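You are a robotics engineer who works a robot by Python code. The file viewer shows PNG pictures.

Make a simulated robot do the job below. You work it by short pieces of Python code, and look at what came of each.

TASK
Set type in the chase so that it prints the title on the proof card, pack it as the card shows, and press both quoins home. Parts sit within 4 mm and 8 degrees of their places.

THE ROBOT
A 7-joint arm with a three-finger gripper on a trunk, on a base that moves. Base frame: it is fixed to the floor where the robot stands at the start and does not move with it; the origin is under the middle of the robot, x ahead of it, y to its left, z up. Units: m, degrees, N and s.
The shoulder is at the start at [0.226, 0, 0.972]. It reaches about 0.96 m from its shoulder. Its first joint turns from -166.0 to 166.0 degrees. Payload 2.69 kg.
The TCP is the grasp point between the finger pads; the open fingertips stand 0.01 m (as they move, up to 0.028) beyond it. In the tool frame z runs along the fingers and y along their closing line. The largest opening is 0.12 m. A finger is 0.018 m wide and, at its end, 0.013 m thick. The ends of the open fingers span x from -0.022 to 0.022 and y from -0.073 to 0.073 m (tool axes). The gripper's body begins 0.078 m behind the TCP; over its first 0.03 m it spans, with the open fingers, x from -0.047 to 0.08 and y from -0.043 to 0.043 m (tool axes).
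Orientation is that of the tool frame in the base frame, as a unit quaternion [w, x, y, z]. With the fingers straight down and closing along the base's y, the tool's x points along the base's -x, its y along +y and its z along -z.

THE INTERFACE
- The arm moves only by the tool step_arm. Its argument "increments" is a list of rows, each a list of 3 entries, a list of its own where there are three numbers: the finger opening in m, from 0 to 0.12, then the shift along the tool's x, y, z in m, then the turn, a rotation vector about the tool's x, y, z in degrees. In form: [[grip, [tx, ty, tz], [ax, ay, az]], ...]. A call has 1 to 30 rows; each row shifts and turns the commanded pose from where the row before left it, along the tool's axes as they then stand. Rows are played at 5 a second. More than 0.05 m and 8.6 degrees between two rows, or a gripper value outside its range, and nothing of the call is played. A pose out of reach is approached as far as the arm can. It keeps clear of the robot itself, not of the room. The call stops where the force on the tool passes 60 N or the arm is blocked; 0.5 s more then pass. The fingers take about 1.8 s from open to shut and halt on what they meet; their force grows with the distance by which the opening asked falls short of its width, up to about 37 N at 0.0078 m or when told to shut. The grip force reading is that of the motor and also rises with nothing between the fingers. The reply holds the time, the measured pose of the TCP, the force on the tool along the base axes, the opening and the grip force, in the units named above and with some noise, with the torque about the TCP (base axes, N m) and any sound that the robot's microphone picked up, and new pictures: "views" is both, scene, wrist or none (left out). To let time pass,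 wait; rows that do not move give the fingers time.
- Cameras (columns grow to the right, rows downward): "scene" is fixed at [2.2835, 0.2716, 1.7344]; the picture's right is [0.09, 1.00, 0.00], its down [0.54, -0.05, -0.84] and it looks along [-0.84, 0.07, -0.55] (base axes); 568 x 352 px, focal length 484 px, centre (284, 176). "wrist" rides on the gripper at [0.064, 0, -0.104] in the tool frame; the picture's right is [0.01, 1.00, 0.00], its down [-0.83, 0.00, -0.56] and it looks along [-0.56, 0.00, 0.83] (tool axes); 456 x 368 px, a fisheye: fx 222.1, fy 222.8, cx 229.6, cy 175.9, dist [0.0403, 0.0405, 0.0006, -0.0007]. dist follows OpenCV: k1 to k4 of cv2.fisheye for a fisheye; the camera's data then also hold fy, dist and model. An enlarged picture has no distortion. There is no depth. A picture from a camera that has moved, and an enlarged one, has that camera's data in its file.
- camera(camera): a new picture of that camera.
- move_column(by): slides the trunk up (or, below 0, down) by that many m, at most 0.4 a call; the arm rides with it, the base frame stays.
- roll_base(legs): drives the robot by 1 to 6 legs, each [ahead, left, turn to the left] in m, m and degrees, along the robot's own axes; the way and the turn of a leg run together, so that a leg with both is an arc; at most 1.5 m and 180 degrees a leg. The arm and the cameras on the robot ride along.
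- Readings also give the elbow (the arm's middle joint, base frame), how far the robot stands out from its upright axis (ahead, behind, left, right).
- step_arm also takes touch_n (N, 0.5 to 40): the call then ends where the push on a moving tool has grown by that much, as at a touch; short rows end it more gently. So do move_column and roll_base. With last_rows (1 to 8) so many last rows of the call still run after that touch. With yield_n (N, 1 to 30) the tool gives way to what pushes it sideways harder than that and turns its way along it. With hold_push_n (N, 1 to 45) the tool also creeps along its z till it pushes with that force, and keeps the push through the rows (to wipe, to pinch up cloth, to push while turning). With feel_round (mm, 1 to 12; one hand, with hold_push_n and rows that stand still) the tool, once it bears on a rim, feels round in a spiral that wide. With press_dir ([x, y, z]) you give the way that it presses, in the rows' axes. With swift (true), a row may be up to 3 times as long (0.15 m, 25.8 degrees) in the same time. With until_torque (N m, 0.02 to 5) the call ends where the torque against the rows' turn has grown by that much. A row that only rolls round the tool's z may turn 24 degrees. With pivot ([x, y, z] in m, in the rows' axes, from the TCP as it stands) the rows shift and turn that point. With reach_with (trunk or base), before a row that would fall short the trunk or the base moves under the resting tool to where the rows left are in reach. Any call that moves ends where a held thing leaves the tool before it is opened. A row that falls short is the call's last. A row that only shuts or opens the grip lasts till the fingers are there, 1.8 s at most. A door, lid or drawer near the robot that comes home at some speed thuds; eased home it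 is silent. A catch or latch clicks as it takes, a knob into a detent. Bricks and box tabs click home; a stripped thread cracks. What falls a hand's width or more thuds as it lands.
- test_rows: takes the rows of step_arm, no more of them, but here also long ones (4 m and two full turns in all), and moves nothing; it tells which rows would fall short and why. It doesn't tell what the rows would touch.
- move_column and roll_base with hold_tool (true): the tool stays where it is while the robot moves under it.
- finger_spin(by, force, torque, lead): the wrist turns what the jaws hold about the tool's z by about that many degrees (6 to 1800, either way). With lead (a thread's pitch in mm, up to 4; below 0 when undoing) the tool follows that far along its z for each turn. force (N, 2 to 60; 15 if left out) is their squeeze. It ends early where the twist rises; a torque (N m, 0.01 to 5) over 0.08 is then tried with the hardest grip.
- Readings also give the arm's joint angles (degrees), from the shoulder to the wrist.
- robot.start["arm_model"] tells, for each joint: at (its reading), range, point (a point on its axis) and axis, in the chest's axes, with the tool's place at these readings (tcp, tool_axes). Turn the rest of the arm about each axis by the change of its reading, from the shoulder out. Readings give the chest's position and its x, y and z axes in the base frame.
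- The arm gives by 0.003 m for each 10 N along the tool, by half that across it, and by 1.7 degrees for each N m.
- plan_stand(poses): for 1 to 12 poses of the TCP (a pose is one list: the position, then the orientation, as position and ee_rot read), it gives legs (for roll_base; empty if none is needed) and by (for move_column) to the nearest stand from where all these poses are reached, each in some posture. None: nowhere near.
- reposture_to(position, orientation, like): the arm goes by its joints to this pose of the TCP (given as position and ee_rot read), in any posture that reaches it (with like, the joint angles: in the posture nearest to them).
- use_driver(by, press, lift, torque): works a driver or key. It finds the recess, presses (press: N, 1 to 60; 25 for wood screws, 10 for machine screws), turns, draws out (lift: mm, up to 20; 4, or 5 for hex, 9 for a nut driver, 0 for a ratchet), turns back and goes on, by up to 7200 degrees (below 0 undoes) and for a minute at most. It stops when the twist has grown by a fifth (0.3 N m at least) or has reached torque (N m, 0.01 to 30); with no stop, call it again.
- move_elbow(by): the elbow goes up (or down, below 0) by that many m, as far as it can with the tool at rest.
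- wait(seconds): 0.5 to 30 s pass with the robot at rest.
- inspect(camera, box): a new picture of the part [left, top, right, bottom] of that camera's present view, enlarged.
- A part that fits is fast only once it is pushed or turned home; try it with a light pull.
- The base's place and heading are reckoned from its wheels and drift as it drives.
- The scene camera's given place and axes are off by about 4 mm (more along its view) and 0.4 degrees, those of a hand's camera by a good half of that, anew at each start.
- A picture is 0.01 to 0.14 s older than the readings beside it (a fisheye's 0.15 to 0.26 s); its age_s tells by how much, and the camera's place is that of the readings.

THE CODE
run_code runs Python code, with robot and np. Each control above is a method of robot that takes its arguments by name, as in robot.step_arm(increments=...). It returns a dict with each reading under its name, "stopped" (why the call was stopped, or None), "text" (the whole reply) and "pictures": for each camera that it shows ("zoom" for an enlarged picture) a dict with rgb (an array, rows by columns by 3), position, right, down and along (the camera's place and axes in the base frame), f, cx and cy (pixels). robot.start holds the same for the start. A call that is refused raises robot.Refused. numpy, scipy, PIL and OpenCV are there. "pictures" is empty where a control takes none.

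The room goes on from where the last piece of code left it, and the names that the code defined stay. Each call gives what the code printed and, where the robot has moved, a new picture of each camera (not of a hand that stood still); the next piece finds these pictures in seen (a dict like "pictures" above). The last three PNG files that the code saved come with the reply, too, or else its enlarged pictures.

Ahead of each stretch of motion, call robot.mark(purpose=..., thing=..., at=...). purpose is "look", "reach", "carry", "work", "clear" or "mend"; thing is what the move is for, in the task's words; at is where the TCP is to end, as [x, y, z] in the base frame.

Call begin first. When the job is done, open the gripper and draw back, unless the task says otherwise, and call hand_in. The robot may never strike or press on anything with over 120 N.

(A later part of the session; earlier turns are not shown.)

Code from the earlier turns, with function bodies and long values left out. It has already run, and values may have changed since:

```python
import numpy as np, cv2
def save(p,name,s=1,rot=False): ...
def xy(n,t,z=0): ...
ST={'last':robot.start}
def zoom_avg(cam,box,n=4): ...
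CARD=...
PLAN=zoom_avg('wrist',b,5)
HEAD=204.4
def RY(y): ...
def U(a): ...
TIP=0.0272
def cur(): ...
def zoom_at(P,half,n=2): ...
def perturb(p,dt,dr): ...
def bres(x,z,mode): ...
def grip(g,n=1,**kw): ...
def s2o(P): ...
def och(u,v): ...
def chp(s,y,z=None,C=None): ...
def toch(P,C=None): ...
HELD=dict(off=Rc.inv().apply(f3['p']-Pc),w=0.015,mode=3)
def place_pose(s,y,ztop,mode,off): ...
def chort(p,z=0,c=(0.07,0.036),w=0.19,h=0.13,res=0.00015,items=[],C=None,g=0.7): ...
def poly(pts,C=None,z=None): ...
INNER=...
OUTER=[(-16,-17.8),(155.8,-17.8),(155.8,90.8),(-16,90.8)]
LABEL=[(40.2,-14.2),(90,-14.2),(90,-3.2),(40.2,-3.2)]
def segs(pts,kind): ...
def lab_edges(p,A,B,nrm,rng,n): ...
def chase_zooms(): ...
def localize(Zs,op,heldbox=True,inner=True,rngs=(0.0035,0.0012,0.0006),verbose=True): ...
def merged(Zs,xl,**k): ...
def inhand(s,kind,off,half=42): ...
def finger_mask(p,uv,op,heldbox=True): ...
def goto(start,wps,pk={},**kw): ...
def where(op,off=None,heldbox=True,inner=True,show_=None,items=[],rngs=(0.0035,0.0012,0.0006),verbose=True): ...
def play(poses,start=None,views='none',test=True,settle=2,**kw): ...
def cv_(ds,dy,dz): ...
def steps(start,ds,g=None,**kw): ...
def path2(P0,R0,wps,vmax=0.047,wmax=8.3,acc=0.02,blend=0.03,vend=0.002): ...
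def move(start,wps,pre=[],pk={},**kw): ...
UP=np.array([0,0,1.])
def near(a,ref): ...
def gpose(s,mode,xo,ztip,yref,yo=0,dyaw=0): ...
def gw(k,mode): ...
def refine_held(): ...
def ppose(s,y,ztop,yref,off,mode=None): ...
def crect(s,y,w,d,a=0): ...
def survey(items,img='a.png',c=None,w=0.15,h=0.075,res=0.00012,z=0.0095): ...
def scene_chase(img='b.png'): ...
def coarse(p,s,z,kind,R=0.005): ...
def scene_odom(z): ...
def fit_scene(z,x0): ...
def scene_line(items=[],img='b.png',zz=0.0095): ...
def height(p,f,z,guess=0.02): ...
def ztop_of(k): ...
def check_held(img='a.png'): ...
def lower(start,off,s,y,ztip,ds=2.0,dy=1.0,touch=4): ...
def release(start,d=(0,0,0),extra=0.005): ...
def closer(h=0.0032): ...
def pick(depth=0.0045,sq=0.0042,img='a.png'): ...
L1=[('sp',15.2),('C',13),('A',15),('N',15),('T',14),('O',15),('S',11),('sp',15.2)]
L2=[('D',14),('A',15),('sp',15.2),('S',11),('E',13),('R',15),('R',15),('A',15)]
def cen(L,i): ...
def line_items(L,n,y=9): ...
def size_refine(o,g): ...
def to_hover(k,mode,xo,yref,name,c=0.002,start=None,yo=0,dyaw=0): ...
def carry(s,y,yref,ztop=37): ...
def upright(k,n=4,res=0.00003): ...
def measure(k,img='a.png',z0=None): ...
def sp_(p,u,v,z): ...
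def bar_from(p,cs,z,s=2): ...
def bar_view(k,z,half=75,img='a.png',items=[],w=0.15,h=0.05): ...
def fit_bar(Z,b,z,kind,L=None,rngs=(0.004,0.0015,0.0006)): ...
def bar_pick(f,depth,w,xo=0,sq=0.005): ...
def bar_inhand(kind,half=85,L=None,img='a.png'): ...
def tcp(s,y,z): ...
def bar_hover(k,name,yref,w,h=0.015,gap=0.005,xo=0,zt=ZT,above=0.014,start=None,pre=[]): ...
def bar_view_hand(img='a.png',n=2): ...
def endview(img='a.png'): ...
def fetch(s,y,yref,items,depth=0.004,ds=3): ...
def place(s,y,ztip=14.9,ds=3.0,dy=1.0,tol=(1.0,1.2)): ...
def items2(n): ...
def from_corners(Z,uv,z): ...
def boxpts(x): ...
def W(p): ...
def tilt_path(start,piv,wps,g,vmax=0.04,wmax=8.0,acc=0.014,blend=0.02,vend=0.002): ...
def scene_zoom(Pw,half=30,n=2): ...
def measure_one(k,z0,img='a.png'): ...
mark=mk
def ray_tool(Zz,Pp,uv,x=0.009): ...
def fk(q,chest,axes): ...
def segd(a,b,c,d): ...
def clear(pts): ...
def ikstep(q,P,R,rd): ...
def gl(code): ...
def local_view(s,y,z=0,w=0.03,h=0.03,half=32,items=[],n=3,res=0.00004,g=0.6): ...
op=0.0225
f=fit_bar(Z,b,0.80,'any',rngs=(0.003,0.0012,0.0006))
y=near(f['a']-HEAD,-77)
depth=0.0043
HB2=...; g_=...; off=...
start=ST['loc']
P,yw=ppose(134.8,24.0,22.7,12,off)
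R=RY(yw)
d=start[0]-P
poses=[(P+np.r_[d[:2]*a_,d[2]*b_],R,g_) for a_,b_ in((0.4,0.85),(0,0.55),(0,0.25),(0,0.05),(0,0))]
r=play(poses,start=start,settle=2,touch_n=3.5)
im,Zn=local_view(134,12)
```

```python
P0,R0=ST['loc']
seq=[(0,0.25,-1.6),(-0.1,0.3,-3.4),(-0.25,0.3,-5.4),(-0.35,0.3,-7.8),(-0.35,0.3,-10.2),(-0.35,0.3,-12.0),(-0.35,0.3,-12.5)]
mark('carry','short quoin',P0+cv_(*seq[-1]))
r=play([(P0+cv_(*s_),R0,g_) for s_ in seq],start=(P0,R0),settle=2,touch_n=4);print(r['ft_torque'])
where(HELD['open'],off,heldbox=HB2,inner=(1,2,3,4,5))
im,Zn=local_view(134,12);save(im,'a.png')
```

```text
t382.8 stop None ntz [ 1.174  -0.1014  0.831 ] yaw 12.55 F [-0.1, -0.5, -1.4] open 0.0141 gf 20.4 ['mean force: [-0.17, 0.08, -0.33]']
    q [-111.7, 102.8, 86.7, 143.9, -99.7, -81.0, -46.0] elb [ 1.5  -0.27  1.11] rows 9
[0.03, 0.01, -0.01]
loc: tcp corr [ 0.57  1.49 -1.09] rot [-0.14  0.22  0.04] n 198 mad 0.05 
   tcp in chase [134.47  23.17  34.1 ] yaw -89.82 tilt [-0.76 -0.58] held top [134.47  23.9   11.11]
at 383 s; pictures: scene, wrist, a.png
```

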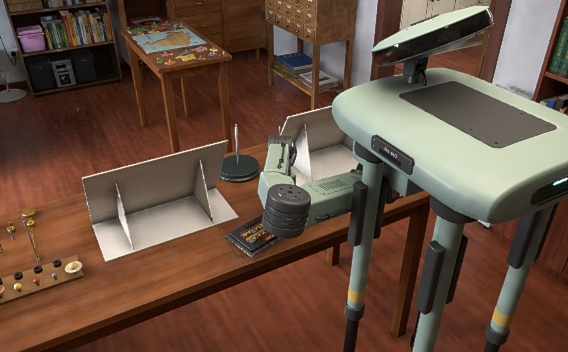

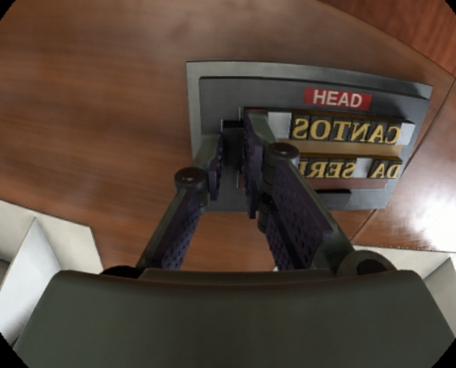

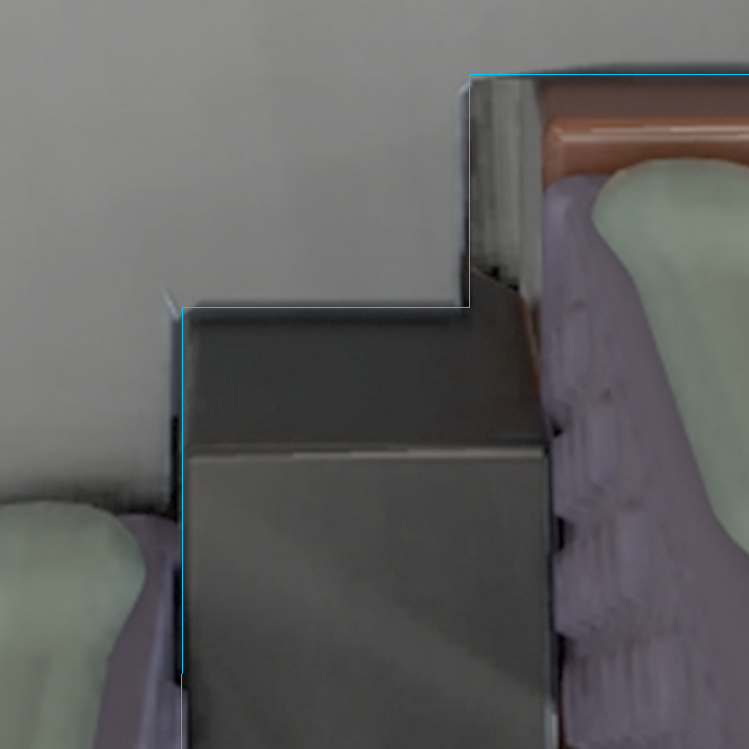

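```python
start=ST['loc'];P0,R0=start;R=RY(yw)
mark('clear','short quoin',tcp(134.7,24,44))
r=play([(P0+cv_(0.7,0,0),R0,0.0177)],start=start,settle=0,test=False)
mark('work','short quoin',tcp(134.6,24,36))
up=[(P0+cv_(0.7,0.1,4),R0,0.0177),(tcp(135.1,23.6,42.5),R,0.0177),(tcp(134.8,24,44),R,0.0177),(tcp(134.6,24,44),R,0.0005),(tcp(134.6,24,42.5),R,0.0005)]
r=play(up,start=(P0+cv_(0.7,0,0),R0),settle=0)
dn=[(tcp(134.6,24,z_),R,0.0005) for z_ in (40.3,38.3,36.5,34.8,33.2,31.7,30.3,29.2)]
r=play(dn,start=(up[-1][0],R),settle=2,touch_n=28);print(r['text'])
where(0.001,heldbox=HB2,inner=(1,2,3,4,5))
im,Zn=local_view(134,12);save(im,'a.png')
```

```text
t383.4 stop None ntz [ 1.1728 -0.1021  0.831 ] yaw 12.53 F [-0.6, -0.1, -0.1] open 0.0171 gf 0.2 []
    q [-111.8, 102.8, 86.7, 144.1, -99.7, -81.0, -46.2] elb [ 1.5  -0.27  1.11] rows 1
t385.3 stop None ntz [ 1.1718 -0.1008  0.8396] yaw 12.57 F [0.7, -0.3, 0.0] open 0.0 gf 27.5 []
    q [-111.1, 103.2, 85.4, 142.8, -102.1, -82.4, -45.6] elb [ 1.49 -0.27  1.12] rows 5
t387.5 stop None ntz [ 1.173  -0.1024  0.8318] yaw 12.50 F [0.6, -1.5, 20.3] open 0.0 gf 31.2 ['mean force: [1.29, -1.63, 19.87]', 'heard: snap']
    q [-110.9, 102.7, 86.7, 143.1, -100.4, -81.9, -46.0] elb [ 1.49 -0.27  1.11] rows 10
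time_s: 387.5
position: [1.1103, 0.3906, 0.8329]
ee_rot: [0.0, 0.949, 0.316, 0.0]
wrist_force: [0.6, -1.5, 20.3]
mean force: [1.29, -1.63, 19.87]
ft_torque: [-0.1, -0.03, 0.0]
opening: 0.0
grasp_force: 31.2
joint angles: [-110.9, 102.7, 86.7, 143.1, -100.4, -81.9, -46.0]
elbow: [1.4667, 0.3676, 1.1125]
joints allow a turn about the tool's z of: [220.0, -100.0]
trunk travel left (down, up): [-0.607, 0.006]
robot x, y, heading: [1.4604, 0.7343, -157.0]
stands out: [0.505, 0.306, 0.413, 0.306]
chest position: [1.3434, 0.6857, 1.0308]
chest axes: [[-0.9224, -0.3862, 0.001], [0.3862, -0.9224, 0.0003], [0.0008, 0.0007, 1.0]]
heard: snap
loc: tcp corr [ 1.18  1.44 -0.2 ] rot [-0.25  0.01  0.11] n 201 mad 0.05 
   tcp in chase [134.36  24.3   35.84] yaw -89.80 tilt [ 0.07 -0.26]
at 388 s; pictures: scene, wrist, a.png
```

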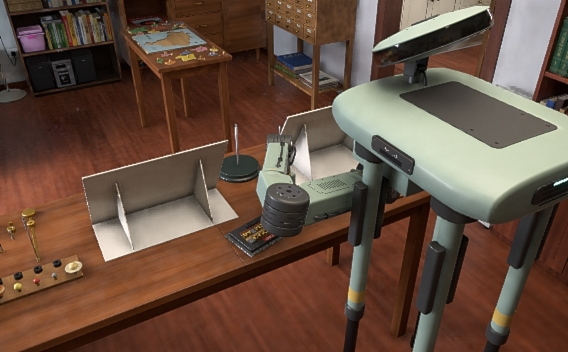

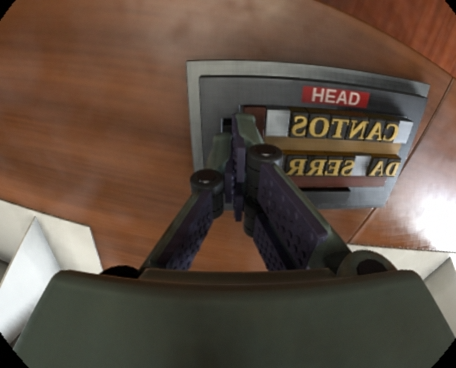

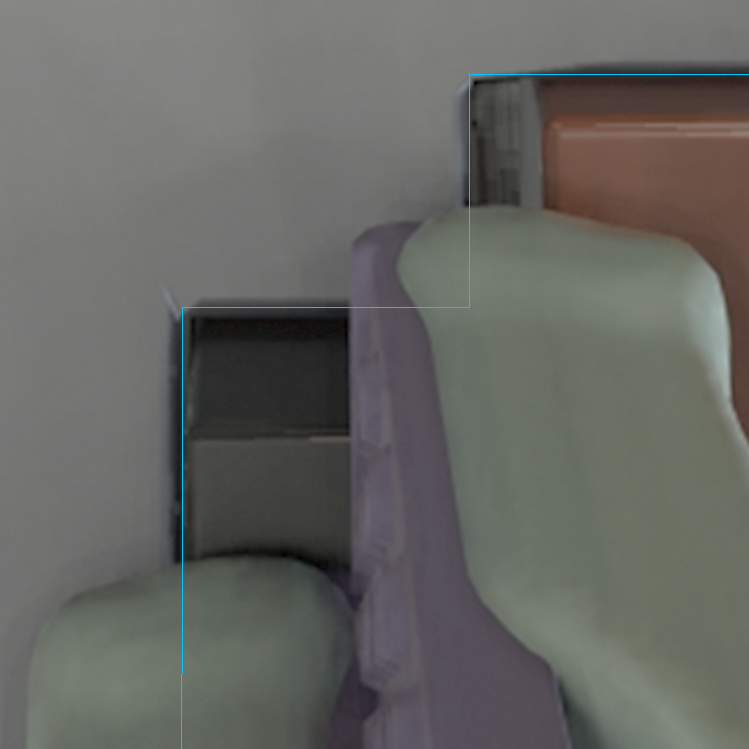

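```python
cmd=tcp(134.6-1.2,24-1.4,29.4);Pe=xy(1.165,-0.165,0.965);mark('clear','short quoin',Pe);ST['g']=0.0005
r=move((cmd,RY(yw)),[(np.r_[cmd[:2],0.885],yw,0.0005),(Pe,yw,0.09)],pk=dict(blend=0.025,acc=0.016))
SKIP=(4,7);NEVER=()
where(r['opening'],heldbox=False,inner=(1,2,3,4,5,7,8,9),verbose=2)
def cr(s,y,ds,dy): return poly([(s-ds/2,y-dy/2),(s+ds/2,y-dy/2),(s+ds/2,y+dy/2),(s-ds/2,y+dy/2)])
survey([cr(cen(L1,i),9.1,L1[i][1],18) for i in range(8)]+[cr(cen(L2,i),39.1,L2[i][1],18) for i in range(8)]+[cr(134.5,24,14,27.5),cr(65.1,69.5,55.5,14)],'a.png',z=0.01,c=(0.07,0.035),w=0.18,h=0.115,res=0.00014)
im=merged(ST['Zs'],ST['xl'],z=0.01,c=(0.07,0.035),w=0.18,h=0.115,res=0.00025,items=[])
print(PLAN['rgb'].shape,CARD['rgb'].shape)
c_=cv2.resize(CARD['rgb'][::-1,::-1].astype(np.uint8),(im.shape[0],im.shape[0]));p_=cv2.resize(PLAN['rgb'][::-1,::-1].astype(np.uint8),(im.shape[0],im.shape[0]))
save(np.hstack([im[:,::-1],c_,p_]),'b.png')
save(zoom_avg('scene',[80,80,400,278],2),'c.png',2)
```

```text
t389.8 stop None ntz [ 1.1624 -0.1637  0.9651] yaw 12.58 F [0.2, 0.4, 0.7] open 0.09 gf 0.1 ['mean force: [-0.29, -0.09, 0.07]']
    q [-115.1, 108.3, 68.6, 127.8, -117.7, -94.9, -31.4] elb [ 1.51 -0.25  1.16] rows 11
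loc: tcp corr [ 1.    0.82 -1.53] rot [ 0.24 -0.41 -0.07] n 289 mad 0.09 {0: (34, 0.05), 1: (10, -0.11), 2: (34, -0.12), 4: (49, -0.09), 5: (40, 0.04), 6: (52, 0.01), 8: (5, -0.08), 9: (5, 0.3), 10: (1, 0.14), 12: (10, -0.13), 13: (5, -0.23), 3: (10, -0.08), 7: (30, -0.02), 15: (4, 0.4)}
   tcp in chase [ 76.53  47.24 167.76] yaw -89.90 tilt [0.61 0.46]
(456, 456, 3) (456, 456, 3)
at 390 s; pictures: scene, wrist, a.png, b.png, c.png
```

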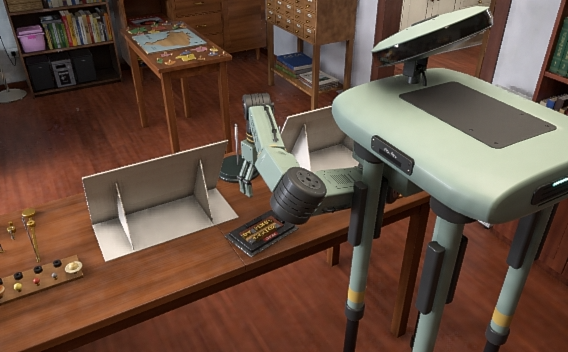

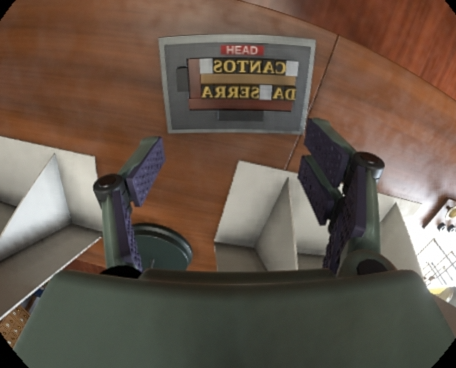

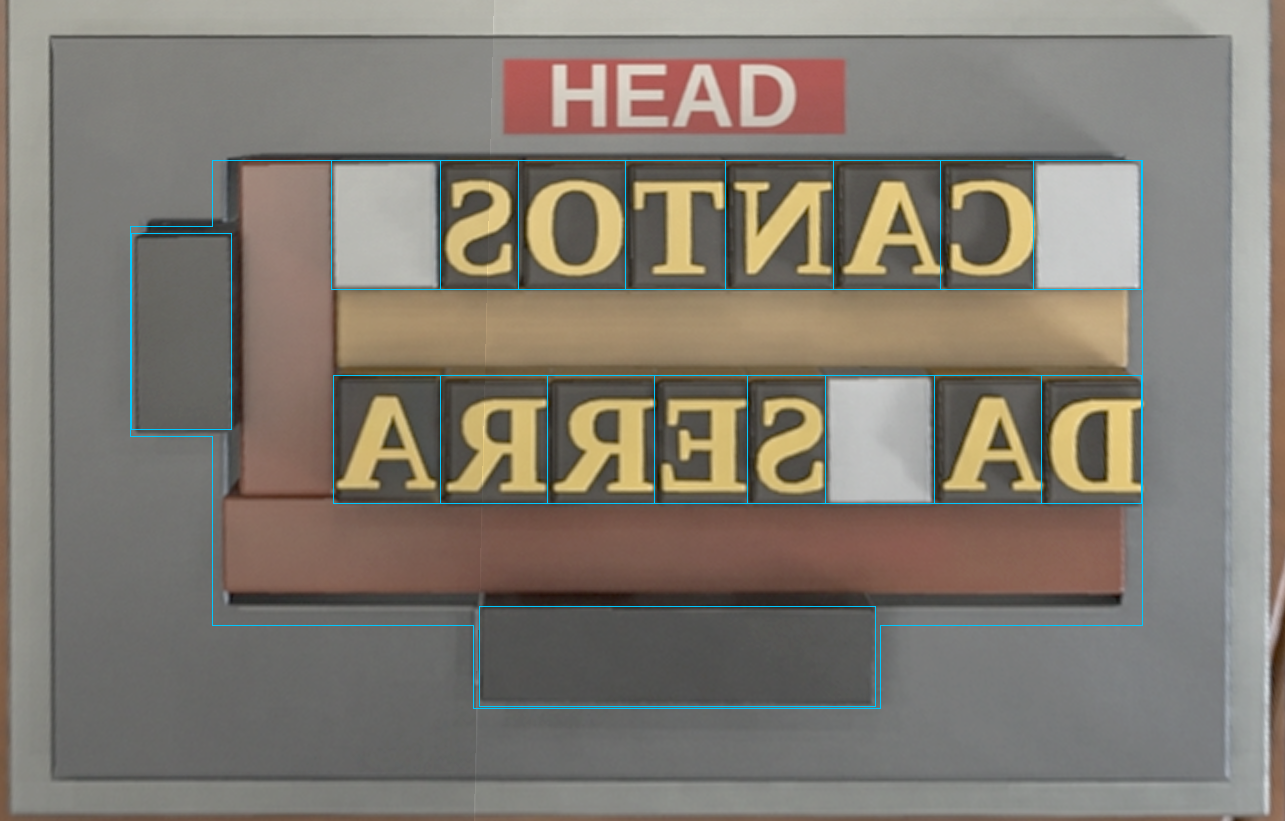

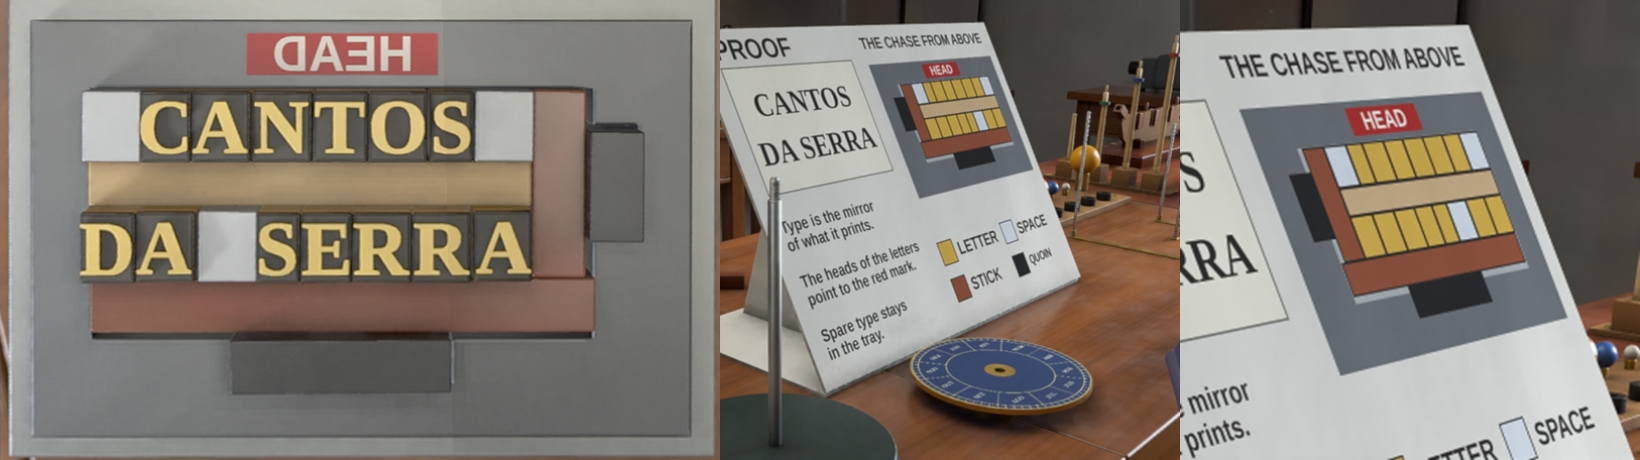

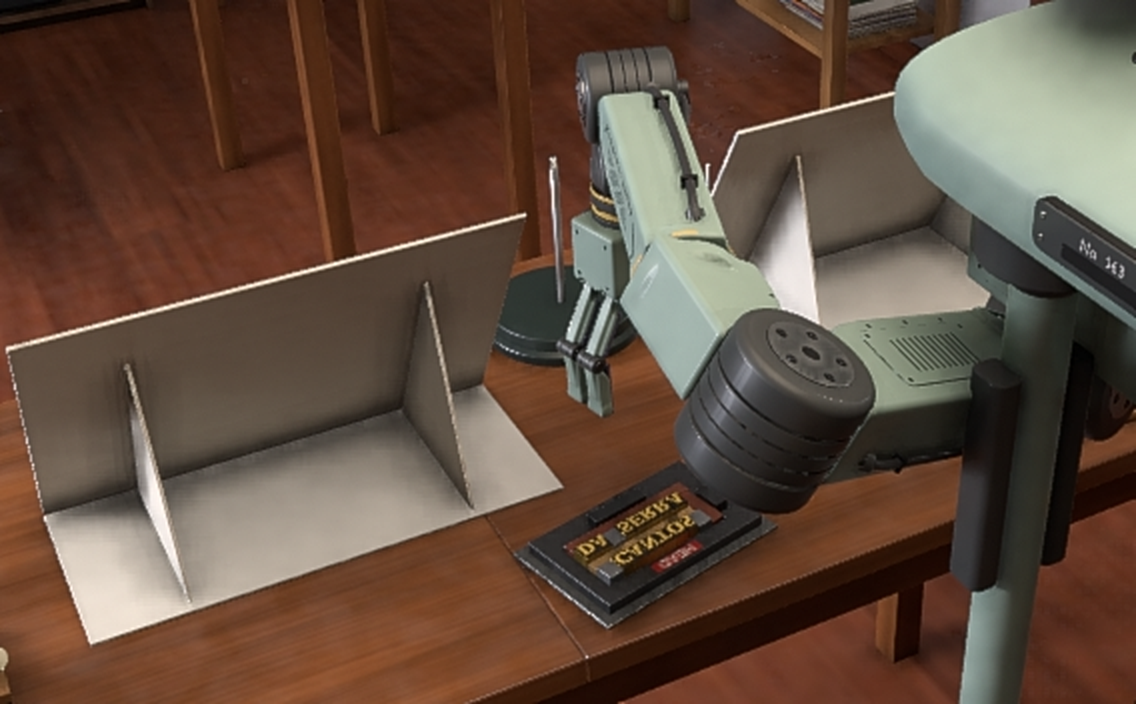

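Request:
hand_in()

```text
Handed in.
```

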